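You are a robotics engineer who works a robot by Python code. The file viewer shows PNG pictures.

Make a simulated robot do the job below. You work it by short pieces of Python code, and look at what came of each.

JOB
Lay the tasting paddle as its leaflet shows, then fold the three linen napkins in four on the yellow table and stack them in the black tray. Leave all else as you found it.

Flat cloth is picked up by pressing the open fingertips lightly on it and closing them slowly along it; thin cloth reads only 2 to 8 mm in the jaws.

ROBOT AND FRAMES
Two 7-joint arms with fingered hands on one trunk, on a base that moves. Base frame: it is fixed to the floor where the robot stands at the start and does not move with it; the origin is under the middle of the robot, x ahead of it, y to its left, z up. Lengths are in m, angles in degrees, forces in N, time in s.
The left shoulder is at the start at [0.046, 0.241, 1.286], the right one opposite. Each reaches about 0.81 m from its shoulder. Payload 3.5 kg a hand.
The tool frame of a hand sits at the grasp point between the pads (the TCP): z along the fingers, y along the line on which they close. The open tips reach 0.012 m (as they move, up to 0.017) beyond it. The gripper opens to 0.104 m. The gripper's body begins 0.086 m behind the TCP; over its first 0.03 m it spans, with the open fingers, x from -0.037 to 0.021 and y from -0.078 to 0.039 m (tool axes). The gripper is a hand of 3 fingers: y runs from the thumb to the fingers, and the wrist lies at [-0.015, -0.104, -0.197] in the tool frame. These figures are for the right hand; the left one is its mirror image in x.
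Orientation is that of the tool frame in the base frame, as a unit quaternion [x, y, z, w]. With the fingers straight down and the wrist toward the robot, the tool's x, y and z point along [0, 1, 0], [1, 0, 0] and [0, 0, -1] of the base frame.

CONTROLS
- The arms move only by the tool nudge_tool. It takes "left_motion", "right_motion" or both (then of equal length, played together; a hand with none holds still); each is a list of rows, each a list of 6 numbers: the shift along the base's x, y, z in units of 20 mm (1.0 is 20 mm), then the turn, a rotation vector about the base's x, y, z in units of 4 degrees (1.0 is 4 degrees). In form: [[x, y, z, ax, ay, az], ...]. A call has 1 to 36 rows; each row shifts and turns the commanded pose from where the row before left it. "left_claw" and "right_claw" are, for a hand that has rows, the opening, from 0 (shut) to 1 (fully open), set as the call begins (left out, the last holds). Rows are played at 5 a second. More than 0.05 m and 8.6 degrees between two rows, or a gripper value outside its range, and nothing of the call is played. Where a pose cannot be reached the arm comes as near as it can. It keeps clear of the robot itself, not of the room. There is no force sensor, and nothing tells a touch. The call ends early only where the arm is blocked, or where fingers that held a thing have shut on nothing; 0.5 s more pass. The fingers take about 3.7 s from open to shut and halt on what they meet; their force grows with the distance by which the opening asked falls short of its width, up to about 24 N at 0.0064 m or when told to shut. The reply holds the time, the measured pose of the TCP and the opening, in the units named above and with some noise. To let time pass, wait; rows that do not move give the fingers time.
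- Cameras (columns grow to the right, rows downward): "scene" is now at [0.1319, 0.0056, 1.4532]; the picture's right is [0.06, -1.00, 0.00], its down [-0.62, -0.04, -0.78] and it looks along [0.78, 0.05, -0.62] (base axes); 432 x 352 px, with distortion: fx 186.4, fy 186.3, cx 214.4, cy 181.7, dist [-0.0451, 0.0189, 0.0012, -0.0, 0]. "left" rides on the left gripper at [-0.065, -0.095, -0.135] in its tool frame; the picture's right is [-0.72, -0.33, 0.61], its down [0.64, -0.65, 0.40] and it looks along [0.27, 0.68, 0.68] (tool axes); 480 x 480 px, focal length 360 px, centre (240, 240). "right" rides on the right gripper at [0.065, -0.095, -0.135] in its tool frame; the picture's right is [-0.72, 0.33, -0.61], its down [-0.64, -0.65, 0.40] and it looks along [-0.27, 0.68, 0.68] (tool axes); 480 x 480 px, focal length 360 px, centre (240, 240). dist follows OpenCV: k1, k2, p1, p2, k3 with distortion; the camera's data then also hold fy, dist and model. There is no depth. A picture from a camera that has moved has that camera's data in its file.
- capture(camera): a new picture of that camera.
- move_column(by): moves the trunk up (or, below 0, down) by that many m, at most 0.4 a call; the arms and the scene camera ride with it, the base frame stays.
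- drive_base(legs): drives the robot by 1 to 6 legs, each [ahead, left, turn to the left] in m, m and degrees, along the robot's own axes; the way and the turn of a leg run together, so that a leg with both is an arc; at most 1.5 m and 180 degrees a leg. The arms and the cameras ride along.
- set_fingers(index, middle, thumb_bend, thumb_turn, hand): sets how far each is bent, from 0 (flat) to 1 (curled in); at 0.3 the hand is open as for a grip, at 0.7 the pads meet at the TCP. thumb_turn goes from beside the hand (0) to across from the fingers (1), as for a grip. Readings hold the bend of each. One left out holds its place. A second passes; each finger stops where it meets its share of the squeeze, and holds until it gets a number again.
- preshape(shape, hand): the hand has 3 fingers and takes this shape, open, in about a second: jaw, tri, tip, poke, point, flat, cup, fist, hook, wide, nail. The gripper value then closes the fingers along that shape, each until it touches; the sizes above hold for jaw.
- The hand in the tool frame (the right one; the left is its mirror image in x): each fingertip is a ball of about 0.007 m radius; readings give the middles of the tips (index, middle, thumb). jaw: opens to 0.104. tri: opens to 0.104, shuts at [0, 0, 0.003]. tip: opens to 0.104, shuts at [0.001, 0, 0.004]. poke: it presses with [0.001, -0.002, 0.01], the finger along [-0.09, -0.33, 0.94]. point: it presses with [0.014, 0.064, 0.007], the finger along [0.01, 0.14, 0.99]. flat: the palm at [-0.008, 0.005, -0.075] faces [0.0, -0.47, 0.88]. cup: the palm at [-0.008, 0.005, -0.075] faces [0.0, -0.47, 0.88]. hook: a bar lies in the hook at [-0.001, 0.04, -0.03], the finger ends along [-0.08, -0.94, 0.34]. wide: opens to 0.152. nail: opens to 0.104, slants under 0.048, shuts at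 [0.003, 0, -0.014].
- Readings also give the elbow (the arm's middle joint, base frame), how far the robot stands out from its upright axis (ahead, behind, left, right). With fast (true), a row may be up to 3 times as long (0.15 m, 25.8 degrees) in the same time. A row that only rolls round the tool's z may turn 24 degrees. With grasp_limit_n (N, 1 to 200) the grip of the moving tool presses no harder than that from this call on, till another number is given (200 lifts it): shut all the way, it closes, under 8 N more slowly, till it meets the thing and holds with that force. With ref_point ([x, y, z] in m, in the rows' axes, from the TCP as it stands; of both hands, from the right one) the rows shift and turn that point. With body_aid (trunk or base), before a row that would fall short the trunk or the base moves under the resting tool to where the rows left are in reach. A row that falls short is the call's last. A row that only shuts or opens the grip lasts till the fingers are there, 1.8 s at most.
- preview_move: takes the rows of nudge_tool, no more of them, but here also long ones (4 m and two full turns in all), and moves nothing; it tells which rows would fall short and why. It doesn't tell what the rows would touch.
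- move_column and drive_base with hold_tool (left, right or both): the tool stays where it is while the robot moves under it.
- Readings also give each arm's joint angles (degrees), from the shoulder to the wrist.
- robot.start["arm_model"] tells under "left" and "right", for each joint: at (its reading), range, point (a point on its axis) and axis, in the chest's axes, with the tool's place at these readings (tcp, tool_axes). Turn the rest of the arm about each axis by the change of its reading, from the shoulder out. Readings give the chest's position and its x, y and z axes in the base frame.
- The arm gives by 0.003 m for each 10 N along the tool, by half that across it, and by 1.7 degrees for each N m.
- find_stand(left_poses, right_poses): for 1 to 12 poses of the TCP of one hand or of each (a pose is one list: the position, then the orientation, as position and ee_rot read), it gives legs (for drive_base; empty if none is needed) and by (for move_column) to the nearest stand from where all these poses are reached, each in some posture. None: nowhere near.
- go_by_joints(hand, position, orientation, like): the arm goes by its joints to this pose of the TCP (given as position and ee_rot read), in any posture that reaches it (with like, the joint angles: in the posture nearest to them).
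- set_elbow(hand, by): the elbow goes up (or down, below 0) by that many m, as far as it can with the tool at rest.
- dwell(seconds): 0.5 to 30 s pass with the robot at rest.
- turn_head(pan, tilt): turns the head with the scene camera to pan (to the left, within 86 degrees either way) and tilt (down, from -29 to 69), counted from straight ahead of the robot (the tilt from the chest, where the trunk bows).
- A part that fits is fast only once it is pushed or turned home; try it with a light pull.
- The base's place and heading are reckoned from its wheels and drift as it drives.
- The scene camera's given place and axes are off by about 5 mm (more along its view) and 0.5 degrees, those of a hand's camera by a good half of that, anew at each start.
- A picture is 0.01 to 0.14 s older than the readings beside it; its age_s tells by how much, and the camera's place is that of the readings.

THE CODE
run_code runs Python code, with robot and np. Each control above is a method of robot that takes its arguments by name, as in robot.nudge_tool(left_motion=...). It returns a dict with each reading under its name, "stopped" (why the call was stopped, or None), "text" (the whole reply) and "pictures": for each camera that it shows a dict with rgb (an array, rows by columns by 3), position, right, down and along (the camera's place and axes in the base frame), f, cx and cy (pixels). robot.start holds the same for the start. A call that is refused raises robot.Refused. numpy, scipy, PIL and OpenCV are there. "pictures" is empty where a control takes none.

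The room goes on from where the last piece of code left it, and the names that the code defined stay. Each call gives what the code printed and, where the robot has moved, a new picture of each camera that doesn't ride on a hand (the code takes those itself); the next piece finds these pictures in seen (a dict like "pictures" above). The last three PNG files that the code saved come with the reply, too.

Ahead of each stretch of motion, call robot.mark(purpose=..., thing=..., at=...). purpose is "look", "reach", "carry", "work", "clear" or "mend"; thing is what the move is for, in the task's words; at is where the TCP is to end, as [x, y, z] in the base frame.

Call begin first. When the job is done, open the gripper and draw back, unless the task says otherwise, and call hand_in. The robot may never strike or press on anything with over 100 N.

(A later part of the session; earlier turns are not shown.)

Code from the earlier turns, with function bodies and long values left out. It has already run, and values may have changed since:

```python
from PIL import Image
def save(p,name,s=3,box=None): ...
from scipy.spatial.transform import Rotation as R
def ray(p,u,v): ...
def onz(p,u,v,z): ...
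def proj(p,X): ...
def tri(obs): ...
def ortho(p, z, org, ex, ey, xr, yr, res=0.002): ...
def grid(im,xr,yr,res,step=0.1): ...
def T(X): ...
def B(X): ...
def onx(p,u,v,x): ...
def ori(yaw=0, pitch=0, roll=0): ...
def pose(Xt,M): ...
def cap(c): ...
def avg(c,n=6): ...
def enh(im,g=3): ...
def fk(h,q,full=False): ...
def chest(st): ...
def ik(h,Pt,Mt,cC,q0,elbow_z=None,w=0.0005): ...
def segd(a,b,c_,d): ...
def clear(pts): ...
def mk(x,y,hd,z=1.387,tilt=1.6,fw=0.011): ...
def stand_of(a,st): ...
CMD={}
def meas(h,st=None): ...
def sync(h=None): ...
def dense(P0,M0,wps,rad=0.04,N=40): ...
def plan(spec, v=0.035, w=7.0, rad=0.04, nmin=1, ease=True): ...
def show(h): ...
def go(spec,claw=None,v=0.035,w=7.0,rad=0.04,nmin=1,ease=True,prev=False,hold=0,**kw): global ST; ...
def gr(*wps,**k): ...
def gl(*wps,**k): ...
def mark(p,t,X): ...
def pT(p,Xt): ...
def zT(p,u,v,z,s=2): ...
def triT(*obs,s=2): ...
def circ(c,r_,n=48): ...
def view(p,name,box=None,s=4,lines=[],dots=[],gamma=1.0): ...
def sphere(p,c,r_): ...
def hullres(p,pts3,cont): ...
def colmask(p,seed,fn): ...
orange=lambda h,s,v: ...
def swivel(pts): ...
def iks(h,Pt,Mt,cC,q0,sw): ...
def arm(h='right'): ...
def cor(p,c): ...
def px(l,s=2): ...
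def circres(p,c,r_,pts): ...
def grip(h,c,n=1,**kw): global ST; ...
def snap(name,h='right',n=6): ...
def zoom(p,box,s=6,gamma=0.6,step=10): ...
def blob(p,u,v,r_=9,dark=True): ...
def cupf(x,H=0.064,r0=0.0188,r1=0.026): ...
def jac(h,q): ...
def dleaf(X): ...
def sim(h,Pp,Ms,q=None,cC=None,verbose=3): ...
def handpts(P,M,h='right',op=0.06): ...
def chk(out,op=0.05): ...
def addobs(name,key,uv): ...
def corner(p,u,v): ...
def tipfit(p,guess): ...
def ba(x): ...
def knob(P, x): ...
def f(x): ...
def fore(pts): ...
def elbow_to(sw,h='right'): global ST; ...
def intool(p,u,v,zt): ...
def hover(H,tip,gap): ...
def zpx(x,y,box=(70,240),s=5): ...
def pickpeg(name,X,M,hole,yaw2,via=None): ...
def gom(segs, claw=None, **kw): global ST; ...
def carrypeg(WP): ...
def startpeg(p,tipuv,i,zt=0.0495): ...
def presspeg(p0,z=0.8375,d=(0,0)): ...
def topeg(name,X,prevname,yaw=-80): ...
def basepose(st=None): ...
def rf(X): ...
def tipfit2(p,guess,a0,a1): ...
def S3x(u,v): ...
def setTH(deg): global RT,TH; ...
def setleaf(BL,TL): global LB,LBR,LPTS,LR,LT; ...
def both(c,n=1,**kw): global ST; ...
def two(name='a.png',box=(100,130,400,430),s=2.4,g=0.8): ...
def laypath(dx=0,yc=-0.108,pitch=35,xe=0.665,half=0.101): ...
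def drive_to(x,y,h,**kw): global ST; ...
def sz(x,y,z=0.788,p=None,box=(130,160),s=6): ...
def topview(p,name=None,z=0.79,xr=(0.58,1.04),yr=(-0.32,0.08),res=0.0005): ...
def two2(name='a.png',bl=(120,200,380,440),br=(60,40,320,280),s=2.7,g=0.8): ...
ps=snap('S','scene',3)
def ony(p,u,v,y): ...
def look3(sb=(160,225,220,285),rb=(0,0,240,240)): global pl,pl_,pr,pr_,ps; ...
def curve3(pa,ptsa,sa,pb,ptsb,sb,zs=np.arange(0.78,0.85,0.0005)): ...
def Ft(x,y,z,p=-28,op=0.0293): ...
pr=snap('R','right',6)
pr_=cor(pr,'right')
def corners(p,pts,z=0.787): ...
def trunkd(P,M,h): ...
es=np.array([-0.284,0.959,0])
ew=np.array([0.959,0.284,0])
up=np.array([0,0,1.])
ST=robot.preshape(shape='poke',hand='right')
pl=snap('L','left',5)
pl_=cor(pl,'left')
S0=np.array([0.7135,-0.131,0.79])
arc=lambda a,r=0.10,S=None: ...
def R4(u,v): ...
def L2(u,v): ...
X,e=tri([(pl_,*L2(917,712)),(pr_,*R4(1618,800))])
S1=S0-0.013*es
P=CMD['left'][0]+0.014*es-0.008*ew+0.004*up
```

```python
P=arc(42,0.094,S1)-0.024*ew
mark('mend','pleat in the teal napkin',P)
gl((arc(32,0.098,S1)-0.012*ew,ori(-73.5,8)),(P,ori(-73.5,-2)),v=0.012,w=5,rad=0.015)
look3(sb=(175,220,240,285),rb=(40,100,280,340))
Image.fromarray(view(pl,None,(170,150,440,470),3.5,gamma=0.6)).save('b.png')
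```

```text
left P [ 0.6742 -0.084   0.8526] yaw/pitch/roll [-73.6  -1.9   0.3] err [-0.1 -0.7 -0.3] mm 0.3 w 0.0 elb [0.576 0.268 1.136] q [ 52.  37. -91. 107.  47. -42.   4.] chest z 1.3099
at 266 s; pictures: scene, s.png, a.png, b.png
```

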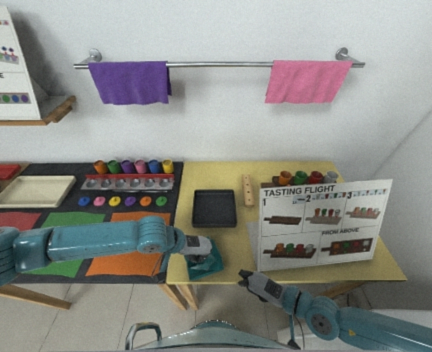

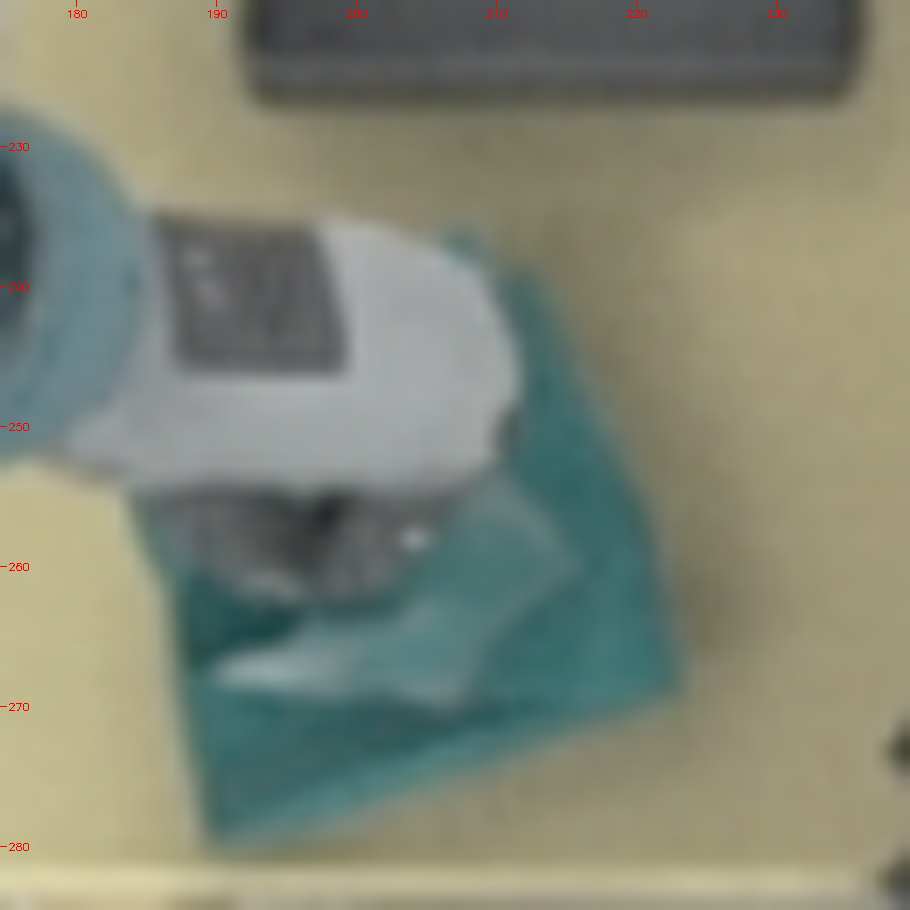

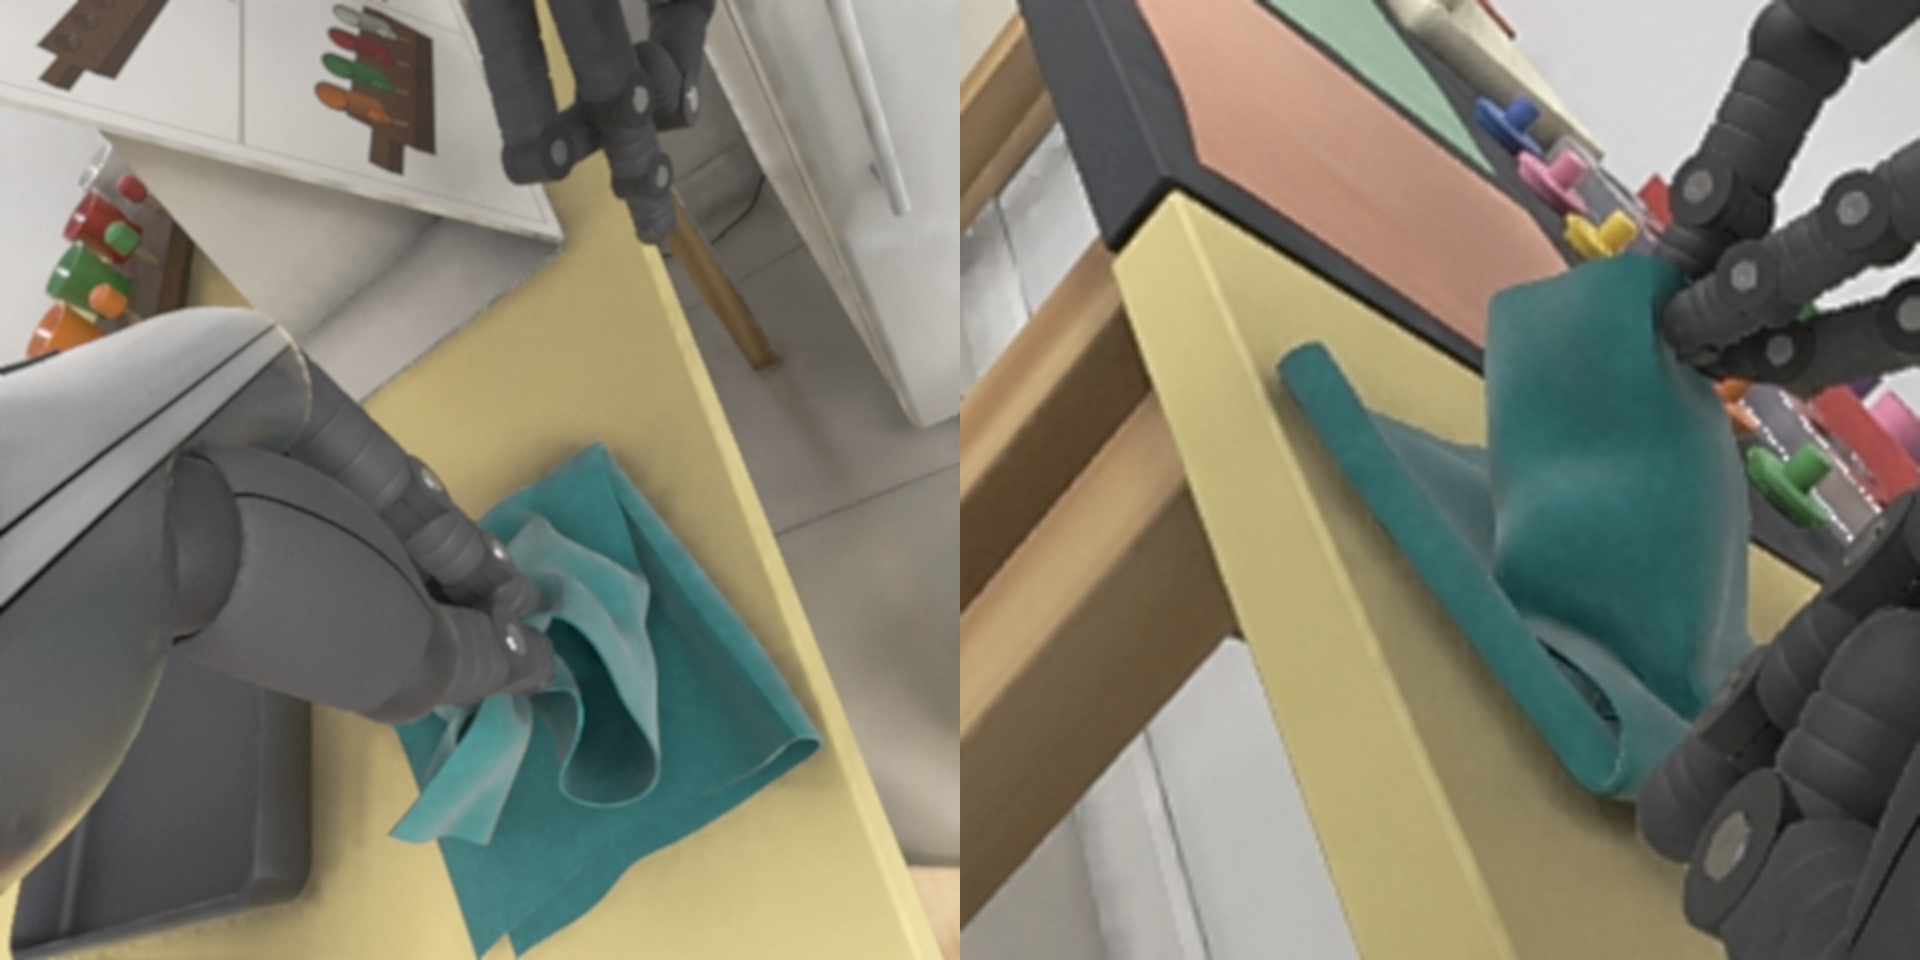

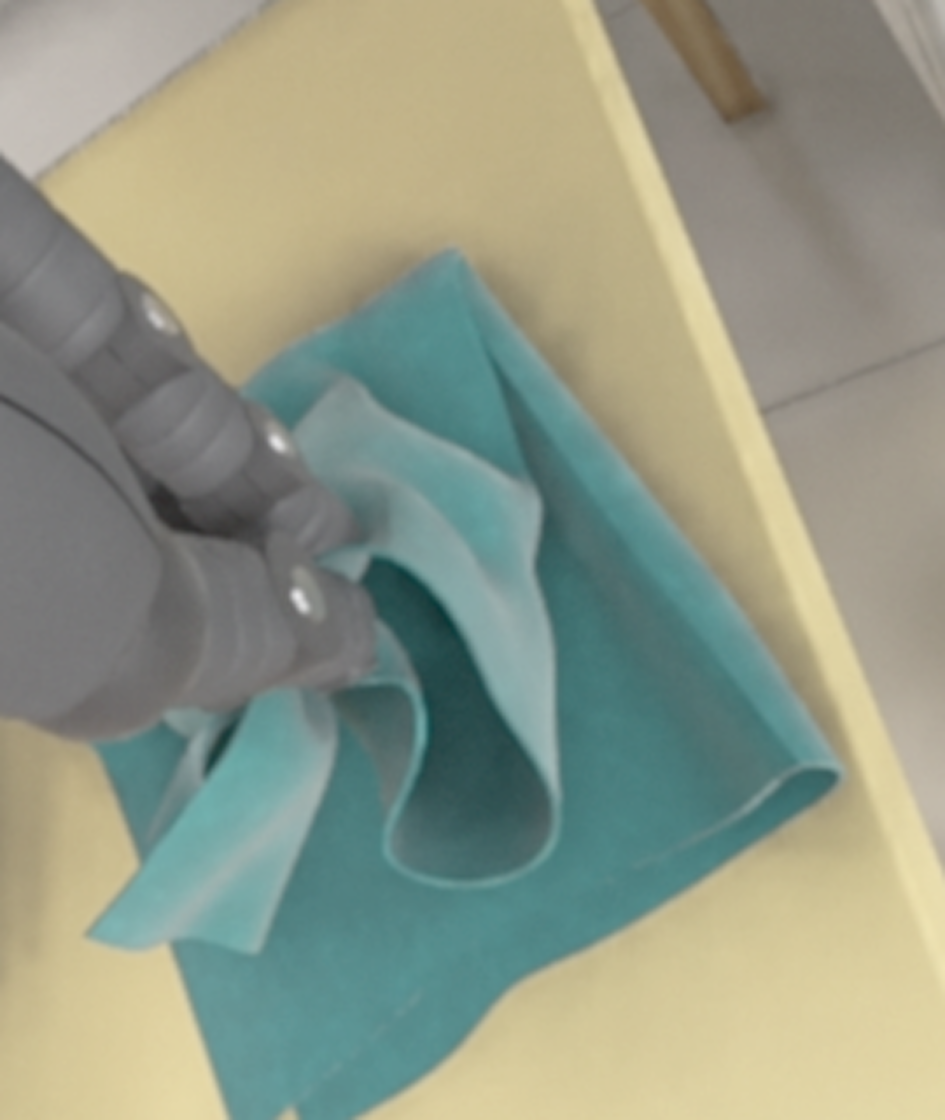

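```python
Kp=np.array([0.663,-0.163,0])
sw=lambda s,w,z:Kp+s*es+w*ew+z*up
print(((CMD['left'][0]-Kp)@es).round(4),((CMD['left'][0]-Kp)@ew).round(4),'nominal',((np.array([0.6954,-0.0546,0])-Kp)@es).round(4),((np.array([0.6954,-0.0546,0])-Kp)@ew).round(4))
def rolled(yaw,pitch,a): return R.from_rotvec(-np.radians(a)*es).as_matrix()@ori(yaw,pitch)
print(rolled(-73.5,0,15)[:,0])
mark('work','second fold of the teal napkin',sw(0.096,0.064,0.80))
gl((sw(0.086,0.031,0.828),rolled(-73.5,-2,10)),(sw(0.094,0.046,0.810),rolled(-73.5,0,12)),(sw(0.096,0.064,0.801),rolled(-73.5,3,5)),v=0.008,w=4,rad=0.012)
look3(sb=(175,220,240,285),rb=(40,100,280,340))
Image.fromarray(view(pl,None,(170,150,440,470),3.5,gamma=0.6)).save('b.png')
```

```text
0.0732 0.0335 nominal 0.0948 0.0619
[0.9261 0.2743 0.2589]
left P [ 0.697  -0.053   0.8008] yaw/pitch/roll [-73.3   2.9   5.1] err [-0.1 -0.3 -0.2] mm 0.2 w 0.0 elb [0.563 0.278 1.131] q [ 50.  39. -96.  98.  42. -24.   0.] chest z 1.3099
at 268 s; pictures: scene, s.png, a.png, b.png
```

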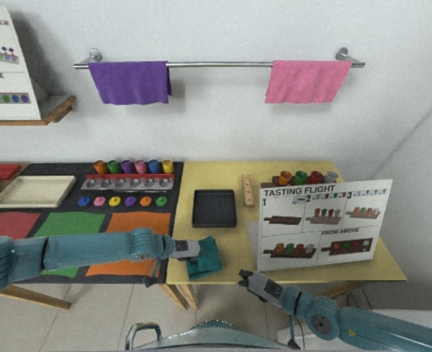

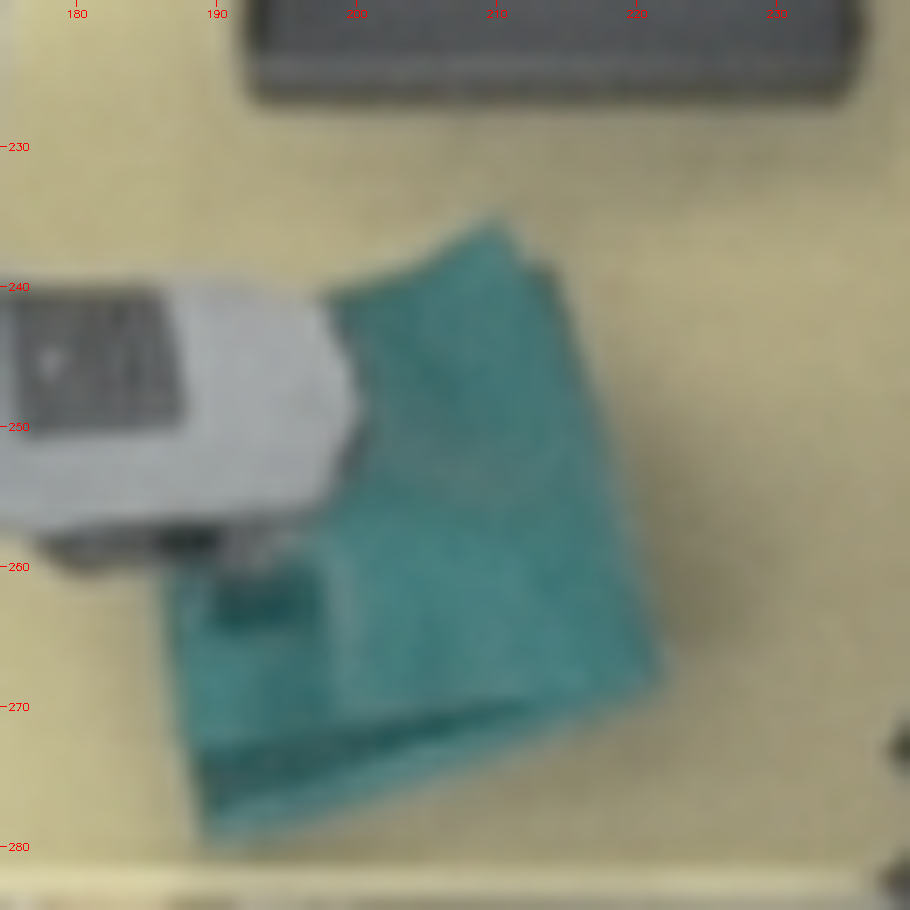

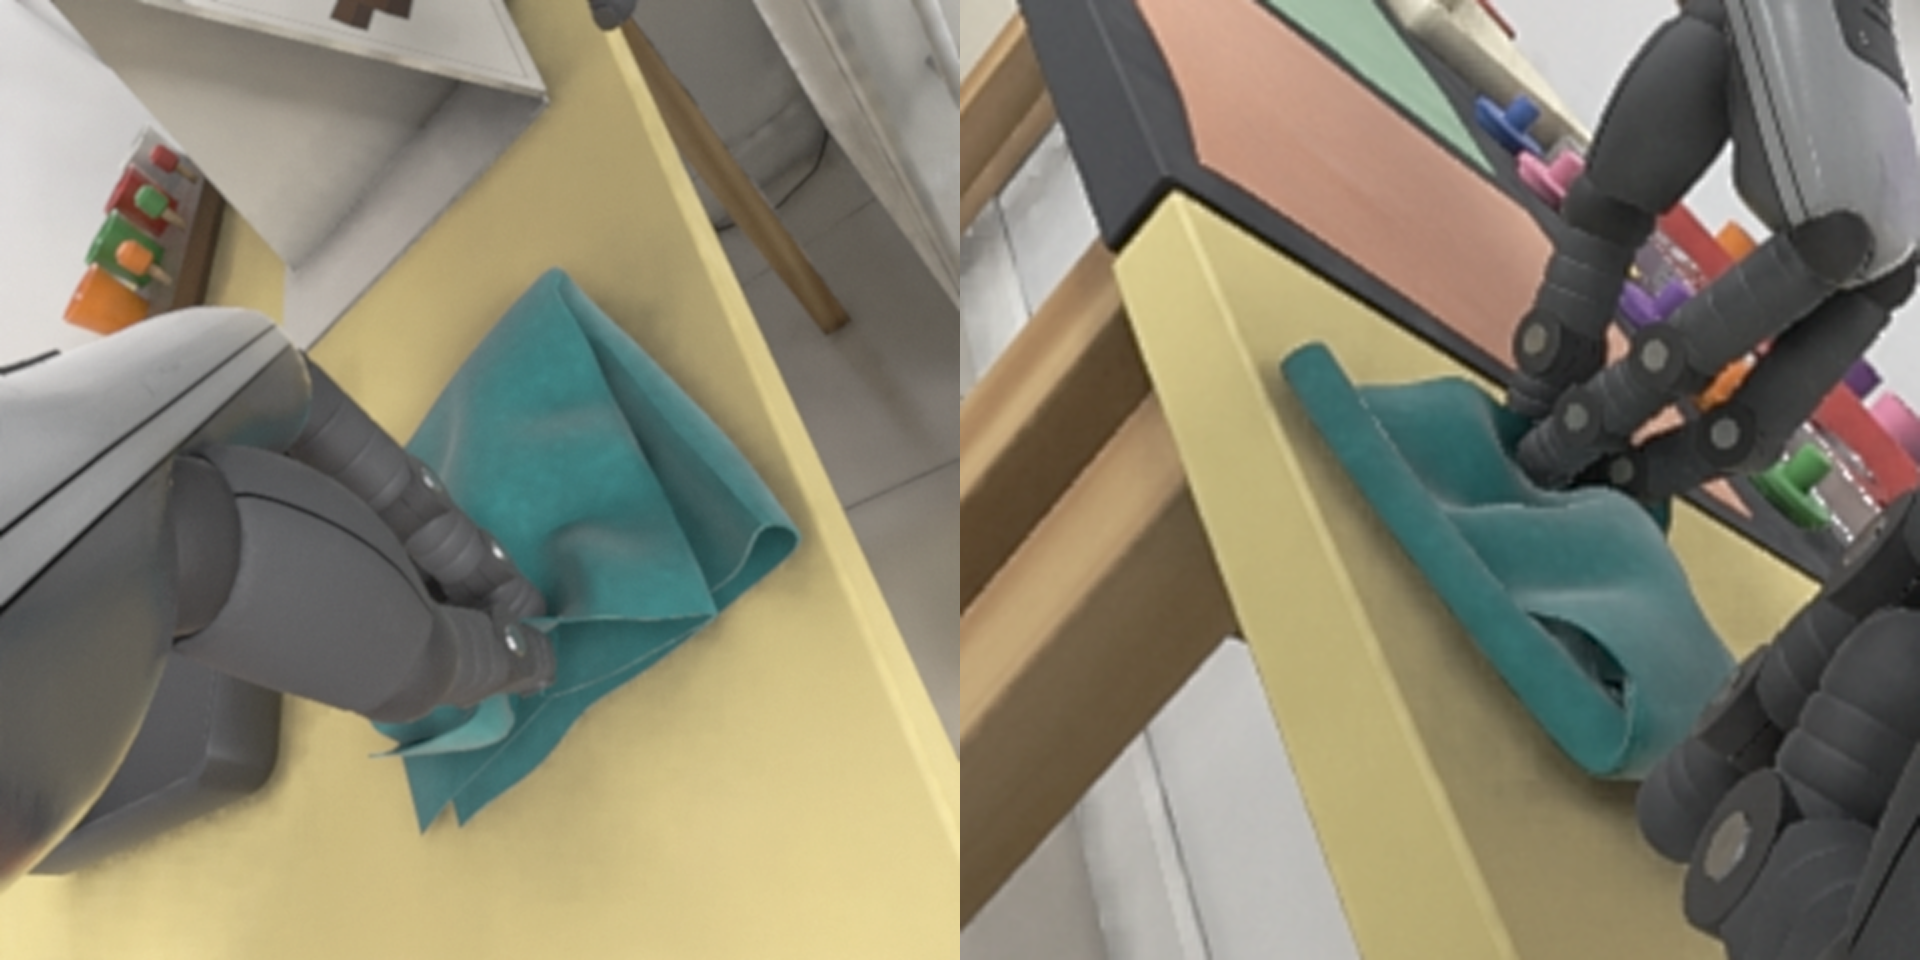

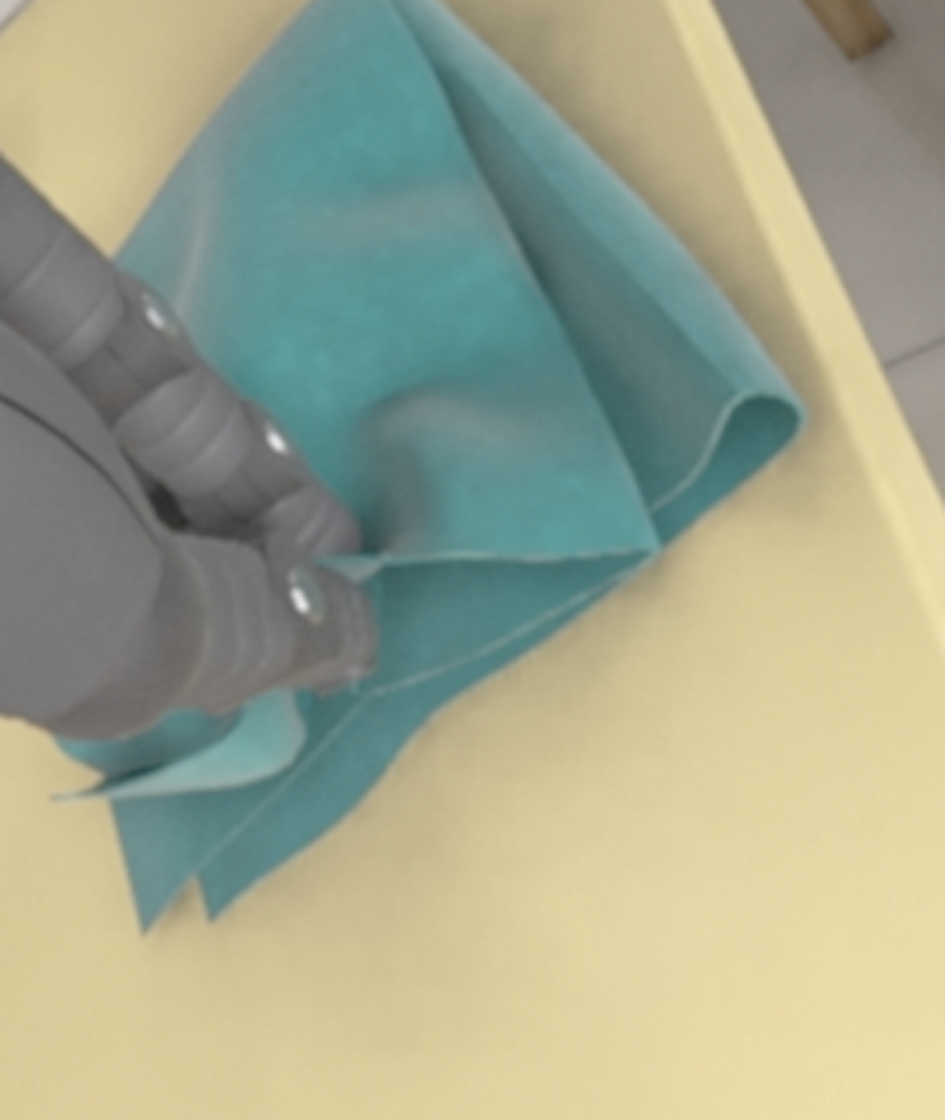

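```python
corners(pl_,dict(topc=(715,617),botc=(797,540)),0.788)
mark('work','second fold of the teal napkin',sw(0.101,0.056,0.80))
gl((sw(0.101,0.056,0.800),ori(-73.5,8)),v=0.004,w=3)
mark('clear','teal napkin',sw(0.108,0.056,0.84))
gl((sw(0.104,0.056,0.803),ori(-73.5,8)),v=0.001,ease=False,claw=0.32)
gl((sw(0.118,0.056,0.815),ori(-73.5,6)),(sw(0.110,0.058,0.845),ori(-73.5,2)),v=0.012,rad=0.01)
look3(sb=(175,220,240,285),rb=(40,100,280,340))
Image.fromarray(view(pl,None,(190,150,470,480),3.5,gamma=0.6)).save('b.png')
```

```text
topc [ 0.6513 -0.0378  0.788 ]
botc [ 0.6303 -0.0459  0.788 ]
left P [ 0.6883 -0.0506  0.7996] yaw/pitch/roll [-73.4   8.   -0.1] err [ 0.3 -0.3 -0.4] mm 0.1 w 0.0 elb [0.575 0.283 1.15 ] q [  56.   40. -106.   95.   58.  -12.   -7.] chest z 1.3099
left P [ 0.687  -0.0479  0.8026] yaw/pitch/roll [-73.4   8.   -0.1] err [-0.1 -0.5 -0.4] mm 0.1 w 0.0332 elb [0.574 0.286 1.152] q [  56.   41. -106.   96.   58.  -12.   -7.] chest z 1.3099
left P [ 0.6863 -0.0422  0.8445] yaw/pitch/roll [-73.5   2.1   0.1] err [-1.1 -1.1 -0.5] mm 0.2 w 0.0332 elb [0.575 0.298 1.168] q [  58.   44. -101.  106.   54.  -27.   -1.] chest z 1.3099
at 273 s; pictures: scene, s.png, a.png, b.png
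```

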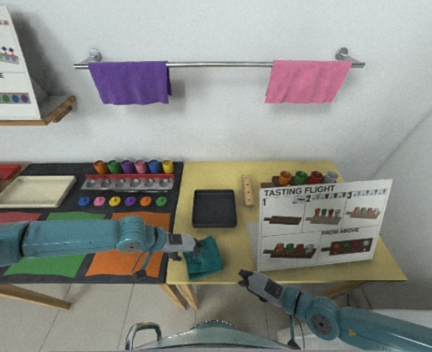

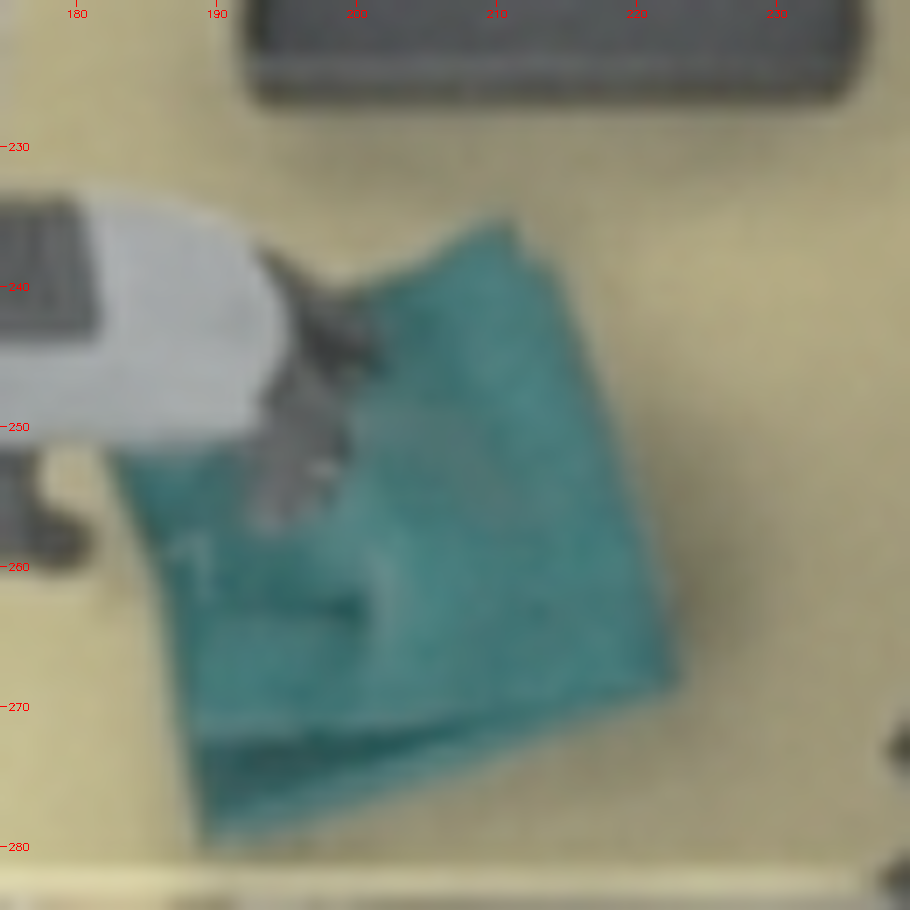

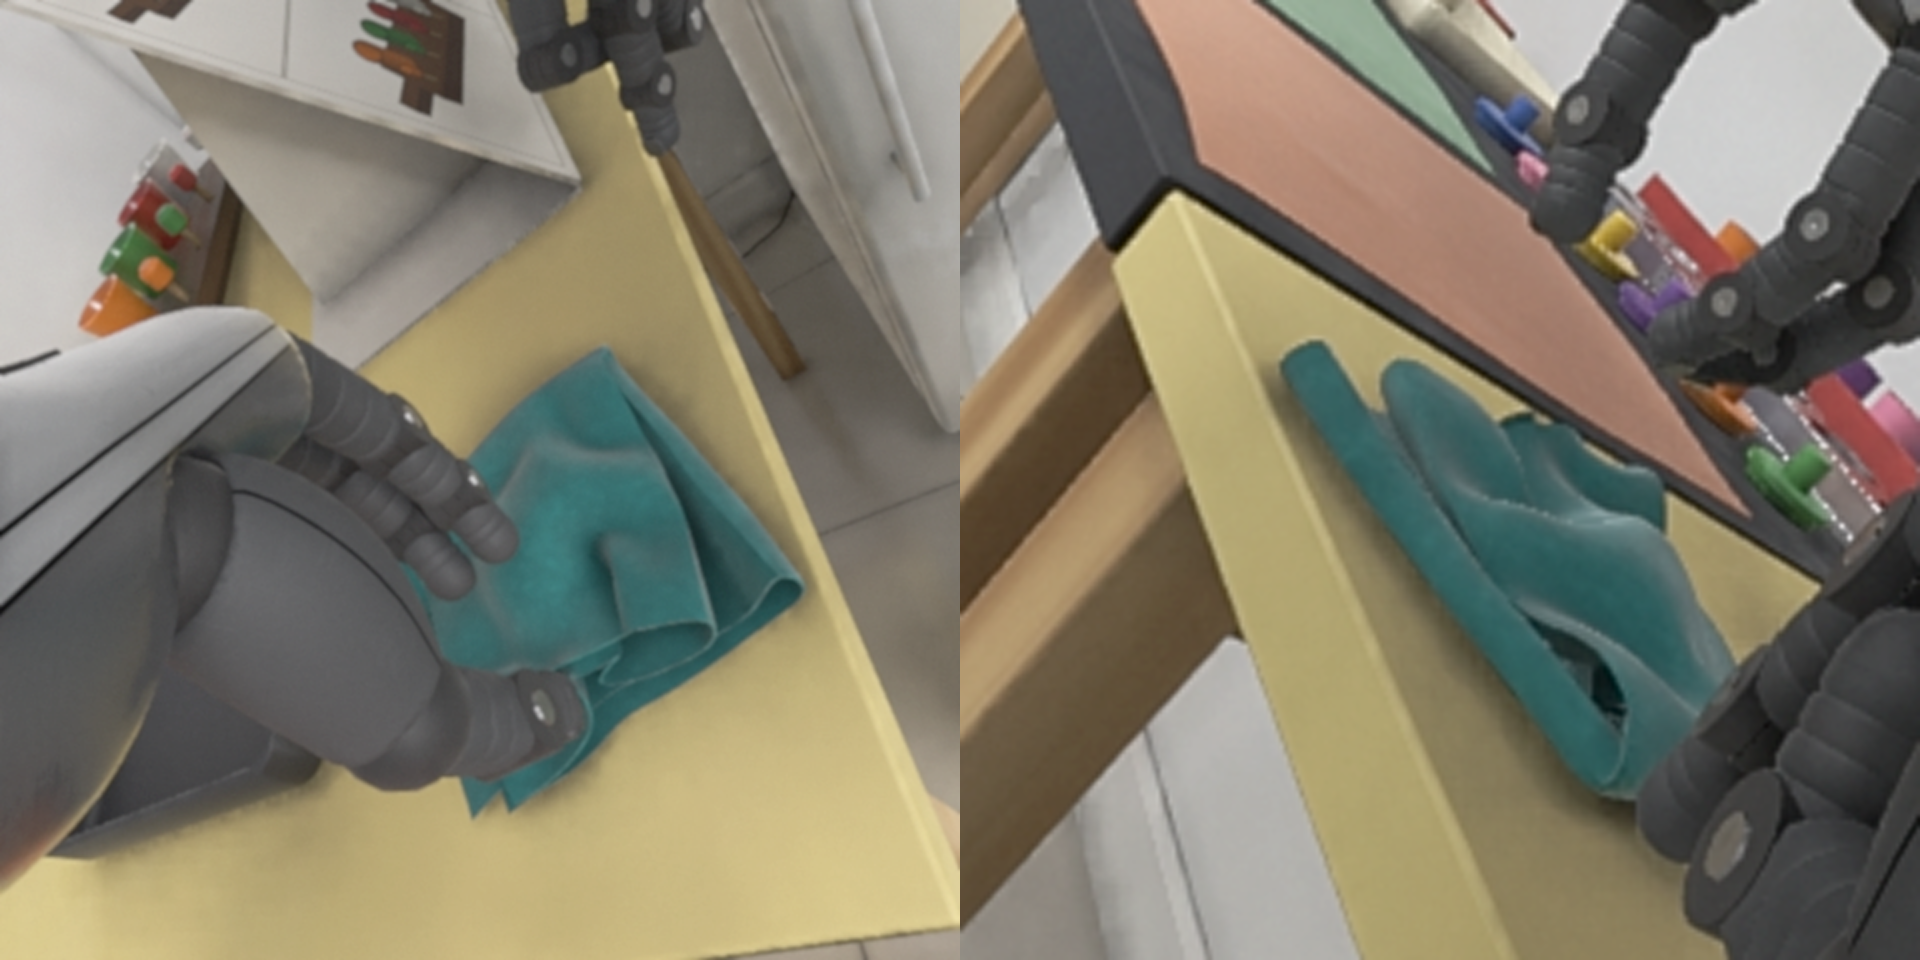

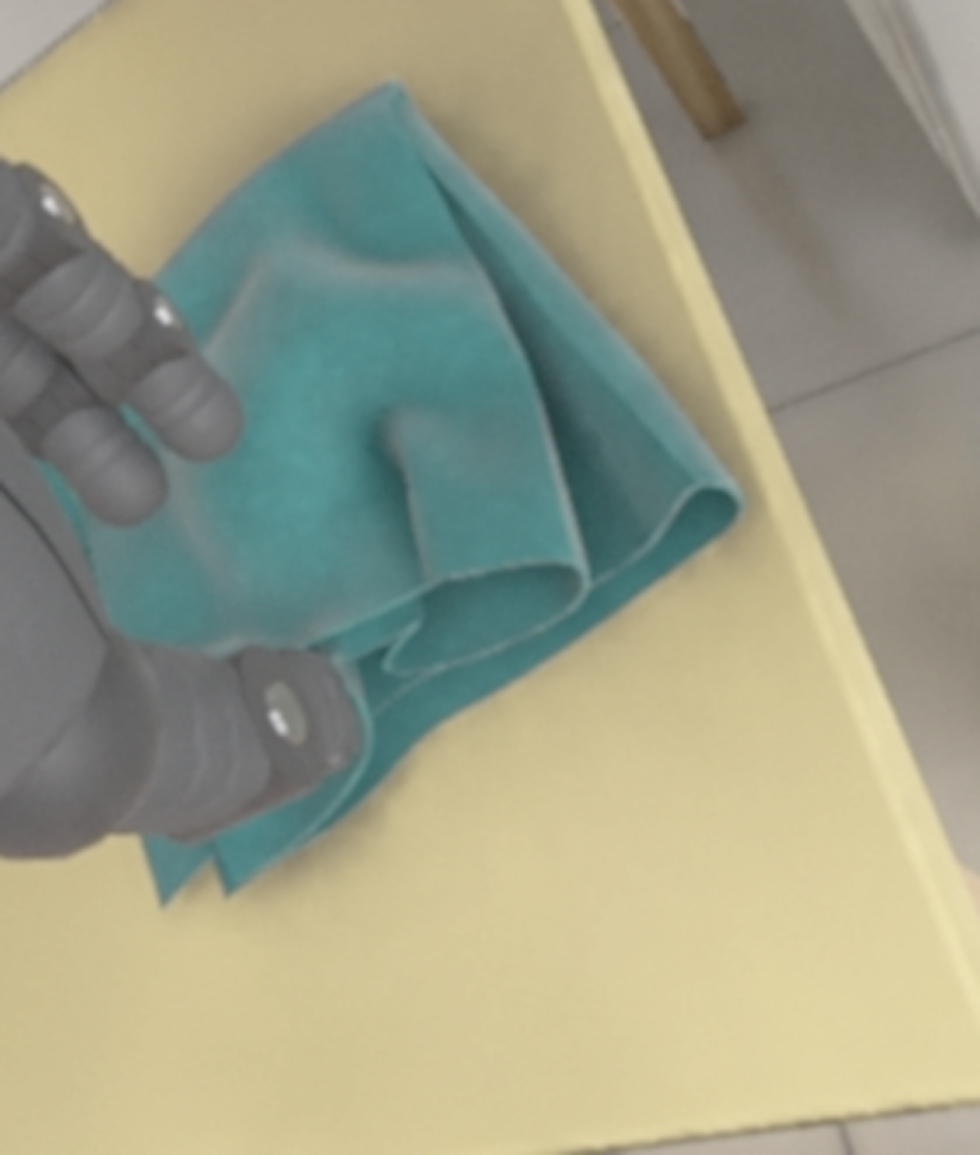

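```python
for u,v in ((214,239),(218,252),(220.5,260),(223,268)):
    X=T(onz(ps,u,v,0.79));print(X.round(4),((X-Kp)@es).round(4),((X-Kp)@ew).round(4))
for u,v in ((605,348),(540,385),(480,445)):
    X=zT(pl_,u,v,0.795);print(X.round(4),((X-Kp)@es).round(4),((X-Kp)@ew).round(4))
mark('reach','teal napkin',sw(0.010,0.062,0.825))
gl((sw(0.05,0.060,0.845),ori(-73.5,1)),(sw(0.010,0.062,0.825),ori(-73.5,0)),v=0.02,rad=0.02)
look3(sb=(175,220,240,285),rb=(40,100,280,340))
tips=np.array(ST['left_fingertips']);tp=sw(0.010,0.062,0.79)+tips@ori(-73.5,0).T;tp[:,2]=0.786
Image.fromarray(view(pl_,None,(170,150,480,480),3.3,dots=[tp],gamma=0.6)).save('b.png')
```

```text
[ 0.7685 -0.1298  0.79  ] 0.0018 0.1106
[ 0.7183 -0.1441  0.79  ] 0.0024 0.0584
[ 0.6896 -0.1524  0.79  ] 0.0026 0.0285
[ 0.6624 -0.1602  0.79  ] 0.0028 0.0002
[ 0.6616 -0.1569  0.795 ] 0.0063 0.0004
[ 0.6905 -0.158   0.795 ] -0.0031 0.0278
[ 0.7216 -0.1464  0.795 ] -0.0007 0.0609
left P [ 0.7194 -0.1366  0.8241] yaw/pitch/roll [-73.6  -0.    0. ] err [-0.2 -0.8 -0.9] mm 0.1 w 0.0332 elb [0.616 0.205 1.14 ] q [  59.   24. -100.   89.   54.  -31.    3.] chest z 1.3094
at 275 s; pictures: scene, s.png, a.png, b.png
```

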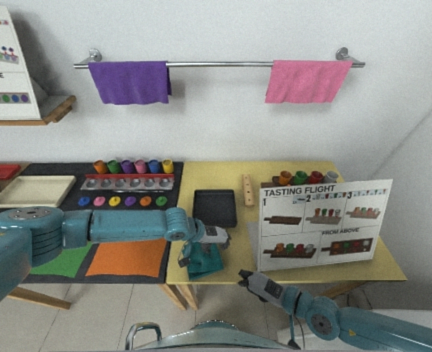

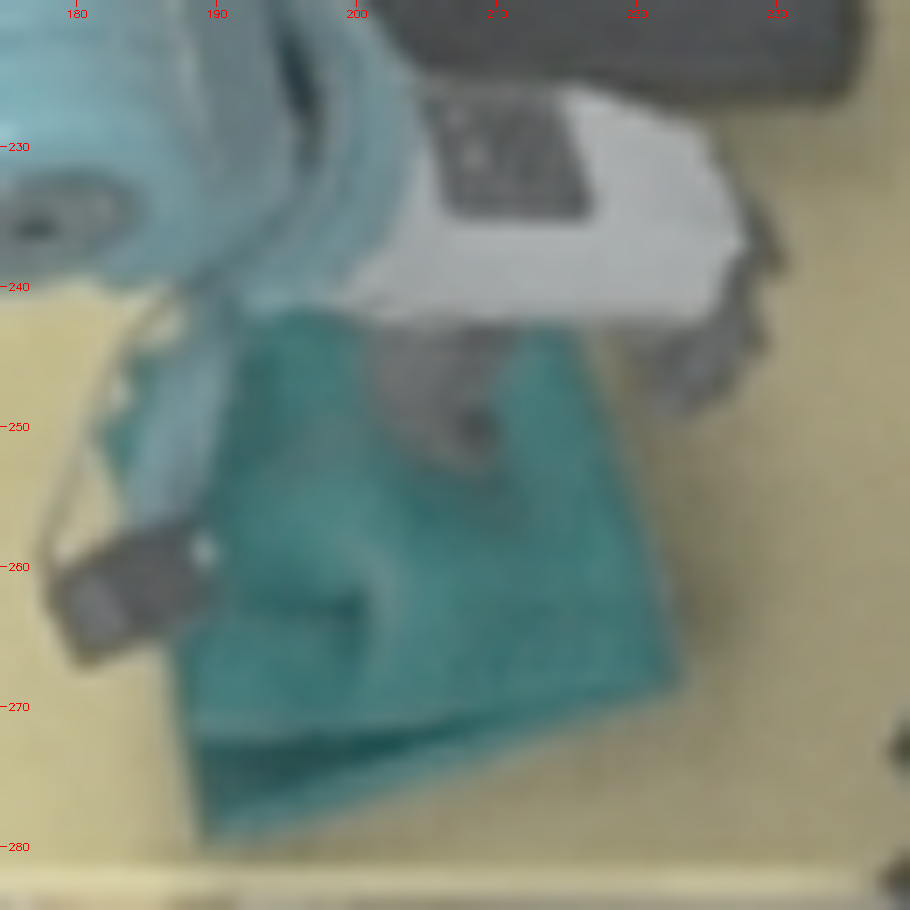

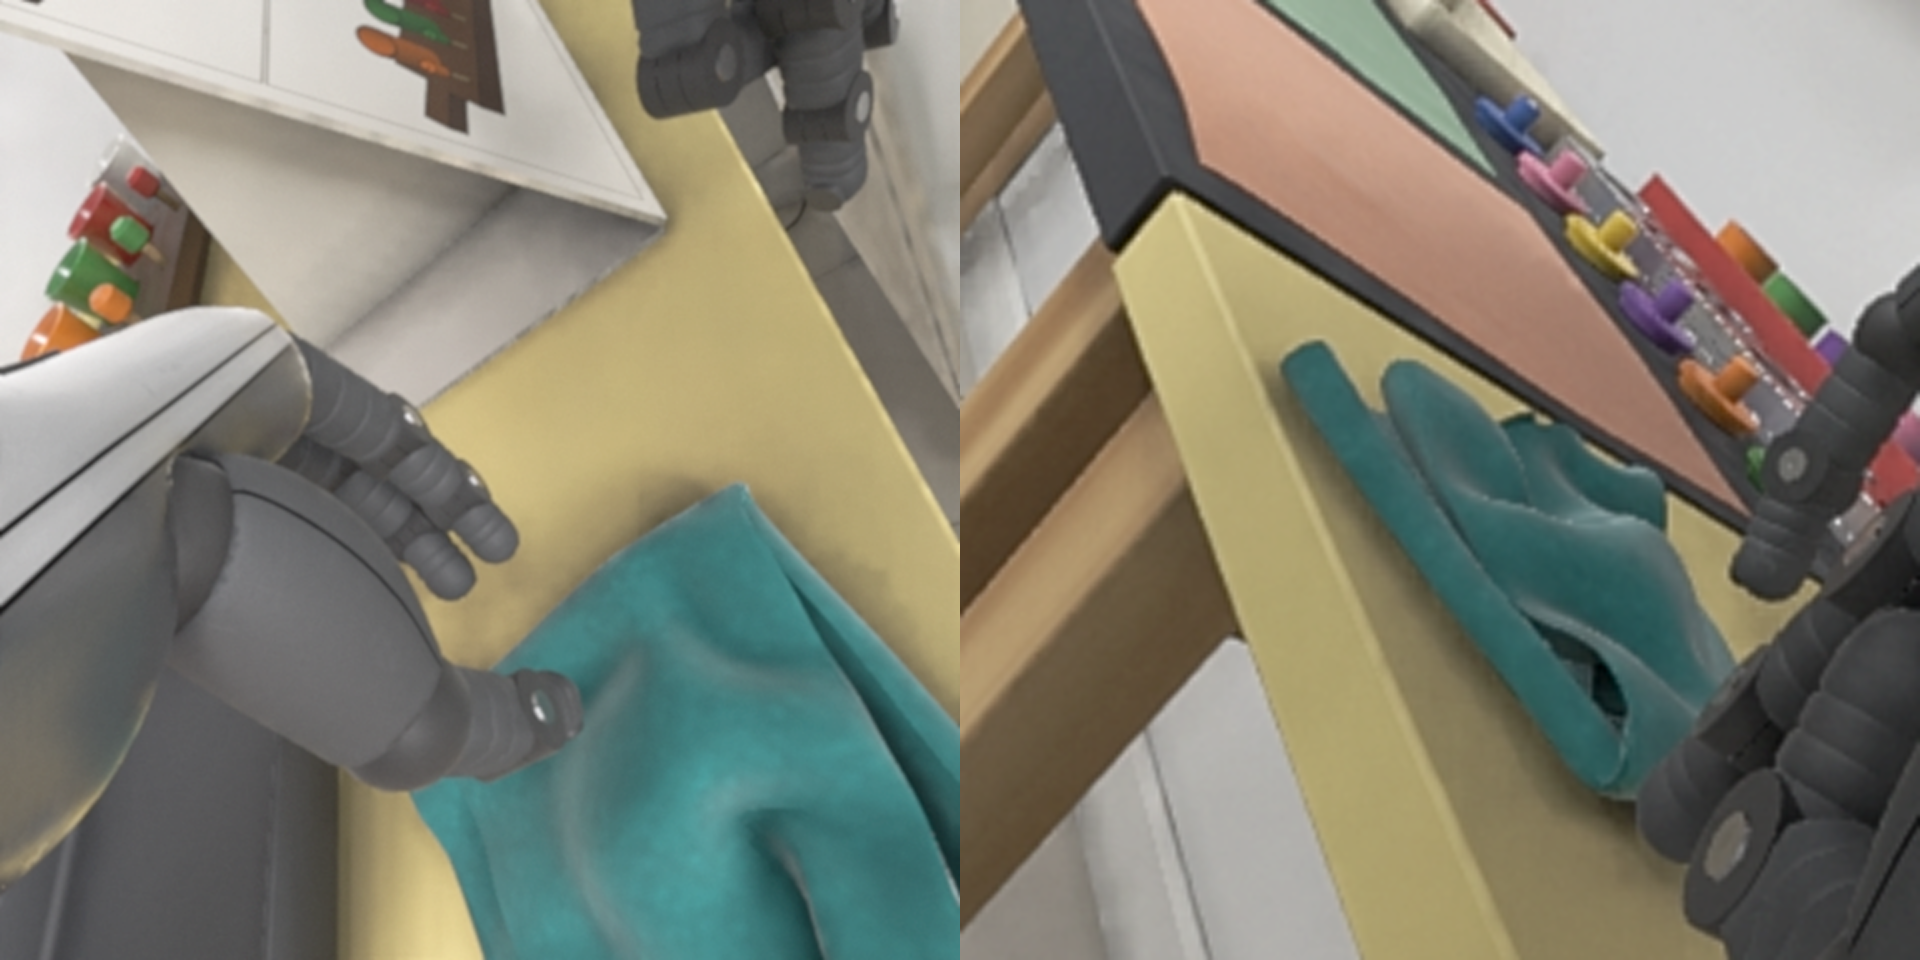

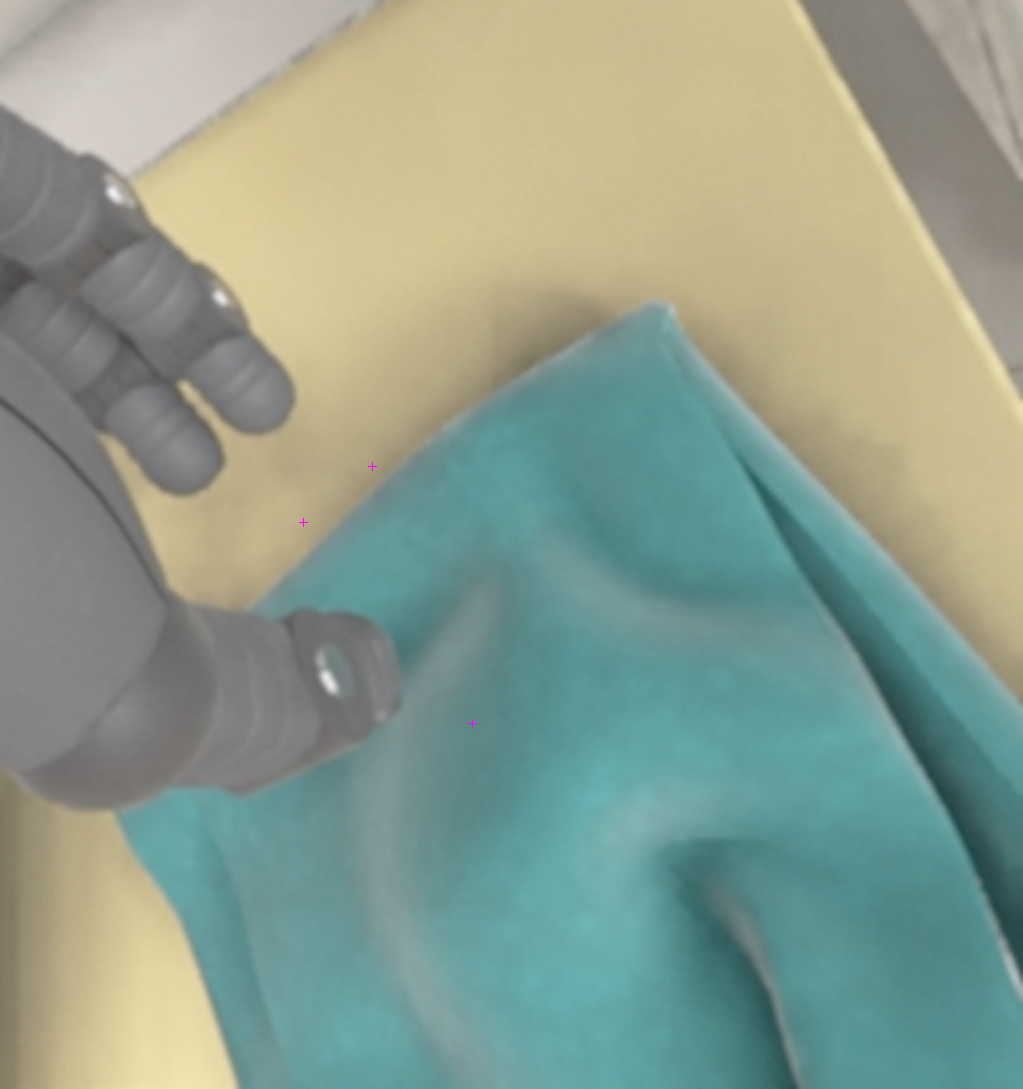

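```python
c,C=chest(ST);print(c.round(3),C.round(2))
pts=arm('left');print(pts.round(3), np.linalg.norm(pts[3]-pts[1]),np.linalg.norm(pts[5]-pts[3]))
for dc in ([0,0,0],[0.06,0,0],[0.05,0.1,0]):
    print('--',dc)
    o=plan({'left':[((0.71,-0.10,0.92),ori(-70,0)),((0.85,-0.13,0.915),ori(0,0)),((0.90,-0.13,0.86),ori(0,0)),((0.96,-0.13,0.805),ori(0,0))]},v=0.02)
    sim('left',o['left'][1],o['left'][2],cC=(c+np.array(dc),C),verbose=5)
```

```text
[ 0.361 -0.129  1.309] [[ 1.    0.01  0.06]
 [-0.01  1.   -0.  ]
 [-0.06  0.    1.  ]]
[[ 0.382  0.045  1.308]
 [ 0.382  0.112  1.308]
 [ 0.45   0.148  1.261]
 [ 0.616  0.205  1.14 ]
 [ 0.659  0.138  1.092]
 [ 0.704 -0.032  1.021]
 [ 0.713 -0.064  0.977]] 0.3029734573057577 0.27985432943762084
-- [0, 0, 0]
0 [ 0.72  -0.136  0.825] [  59.   24. -100.   89.   55.  -31.    3.] err 0.000 sw -84 elb [0.62 0.21 1.14] leaf: fore 0.253 hand 0.144 cam 0.239
5 [ 0.718 -0.106  0.908] [ 65.  34. -95. 107.  54. -41.  11.] err 0.000 sw -84 elb [0.62 0.25 1.18] leaf: fore 0.297 hand 0.167 cam 0.284
10 [ 0.776 -0.114  0.918] [ 58.  27. -85. 104.  30. -59.  47.] err 0.000 sw -72 elb [0.61 0.22 1.15] leaf: fore 0.266 hand 0.159 cam 0.213
15 [ 0.842 -0.127  0.91 ] [ 56.  12. -78.  86.  18. -76.  72.] err 0.000 sw -62 elb [0.62 0.15 1.13] leaf: fore 0.191 hand 0.148 cam 0.103
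20 [ 0.913 -0.13   0.848] [ 57.  -1. -78.  50.  19. -56.  67.] err 0.000 sw -63 elb [0.63 0.08 1.13] leaf: fore 0.151 hand 0.149 cam 0.077
24 [ 0.96  -0.13   0.805] [  61.  -13. -108.   18.   29.  -35.   85.] err 0.034 sw -95 elb [0.62 0.01 1.15] leaf: fore 0.166 hand 0.166 cam 0.117
-- [0.06, 0, 0]
0 [ 0.72  -0.136  0.825] [ 53.  28. -99. 101.  38. -37.  16.] err 0.000 sw -78 elb [0.65 0.22 1.12] leaf: fore 0.253 hand 0.144 cam 0.239
5 [ 0.718 -0.106  0.908] [ 59.  37. -94. 119.  41. -47.  21.] err 0.000 sw -79 elb [0.65 0.27 1.16] leaf: fore 0.297 hand 0.167 cam 0.284
10 [ 0.776 -0.114  0.918] [ 51.  30. -84. 116.  22. -67.  52.] err 0.000 sw -67 elb [0.65 0.24 1.12] leaf: fore 0.266 hand 0.159 cam 0.213
15 [ 0.842 -0.127  0.91 ] [ 48.  15. -77.  99.  11. -85.  75.] err 0.000 sw -56 elb [0.66 0.16 1.1 ] leaf: fore 0.191 hand 0.148 cam 0.103
20 [ 0.913 -0.13   0.848] [ 50.   7. -77.  71.  11. -67.  72.] err 0.000 sw -57 elb [0.66 0.12 1.1 ] leaf: fore 0.151 hand 0.149 cam 0.077
24 [ 0.96  -0.13   0.805] [ 52.  -4. -76.  42.  13. -50.  67.] err 0.000 sw -59 elb [0.67 0.06 1.12] leaf: fore 0.158 hand 0.158 cam 0.117
-- [0.05, 0.1, 0]
0 [ 0.72  -0.136  0.825] [ 53.   9. -97.  86.  39. -40.  17.] err 0.000 sw -70 elb [0.66 0.23 1.11] leaf: fore 0.253 hand 0.144 cam 0.239
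5 [ 0.718 -0.106  0.908] [ 58.  18. -92. 105.  39. -52.  25.] err 0.000 sw -71 elb [0.67 0.27 1.14] leaf: fore 0.297 hand 0.167 cam 0.284
10 [ 0.776 -0.114  0.918] [ 53.  11. -84. 100.  21. -71.  53.] err 0.000 sw -60 elb [0.66 0.24 1.11] leaf: fore 0.266 hand 0.159 cam 0.213
15 [ 0.842 -0.127  0.91 ] [ 51.  -4. -78.  78.  10. -83.  75.] err 0.000 sw -51 elb [0.66 0.16 1.11] leaf: fore 0.191 hand 0.148 cam 0.103
20 [ 0.913 -0.13   0.848] [ 53. -16. -77.  41.  10. -60.  72.] err 0.000 sw -52 elb [0.65 0.1  1.13] leaf: fore 0.151 hand 0.149 cam 0.077
24 [ 0.96  -0.13   0.805] [ 57. -23. -90.  18.  22. -42.  76.] err 0.029 sw -69 elb [0.65 0.07 1.15] leaf: fore 0.172 hand 0.172 cam 0.117
at 275 s; pictures: none, as the robot has not moved
```

```python
M0=ori(-73.5,0)
mark('reach','teal napkin',sw(0.024,0.062,0.7917))
gl((sw(0.010,0.062,0.7917),M0),v=0.01)
gl((sw(0.0245,0.062,0.7917),M0),v=0.0027,ease=False,claw=0,grasp_limit_n=12,hold=2)
print(ST['left_fingertips'])
mark('carry','teal napkin',sw(0.07,0.062,0.915))
gl((sw(0.030,0.062,0.83),M0),(sw(0.06,0.062,0.885),M0),(sw(0.07,0.064,0.915),M0),v=0.016,rad=0.02)
look3(sb=(175,205,240,270),rb=(40,0,380,340))
```

```text
left P [ 0.7193 -0.137   0.7926] yaw/pitch/roll [-73.6   0.1  -0. ] err [-0.3 -1.2  0.9] mm 0.1 w 0.0332 elb [0.611 0.193 1.127] q [  56.   21. -101.   82.   56.  -27.   -1.] chest z 1.3095
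left P [ 0.7154 -0.1241  0.7935] yaw/pitch/roll [-73.5   0.3   0.1] err [-0.1 -2.2  1.8] mm 0.3 w 0.0 elb [0.608 0.206 1.129] q [  56.   24. -101.   84.   55.  -26.   -1.] chest z 1.3094
[[-0.0048, 0.0018, 0.0041], [0.0111, 0.0033, 0.0047], [0.0011, -0.0122, 0.0039]]
left P [ 0.7036 -0.0781  0.915 ] yaw/pitch/roll [-73.6   0.1  -0. ] err [-0.9 -0.4  0. ] mm 0.1 w 0.0 elb [0.604 0.281 1.192] q [ 66.  40. -97. 112.  58. -39.   6.] chest z 1.3099
at 282 s; pictures: scene, s.png, a.png
```

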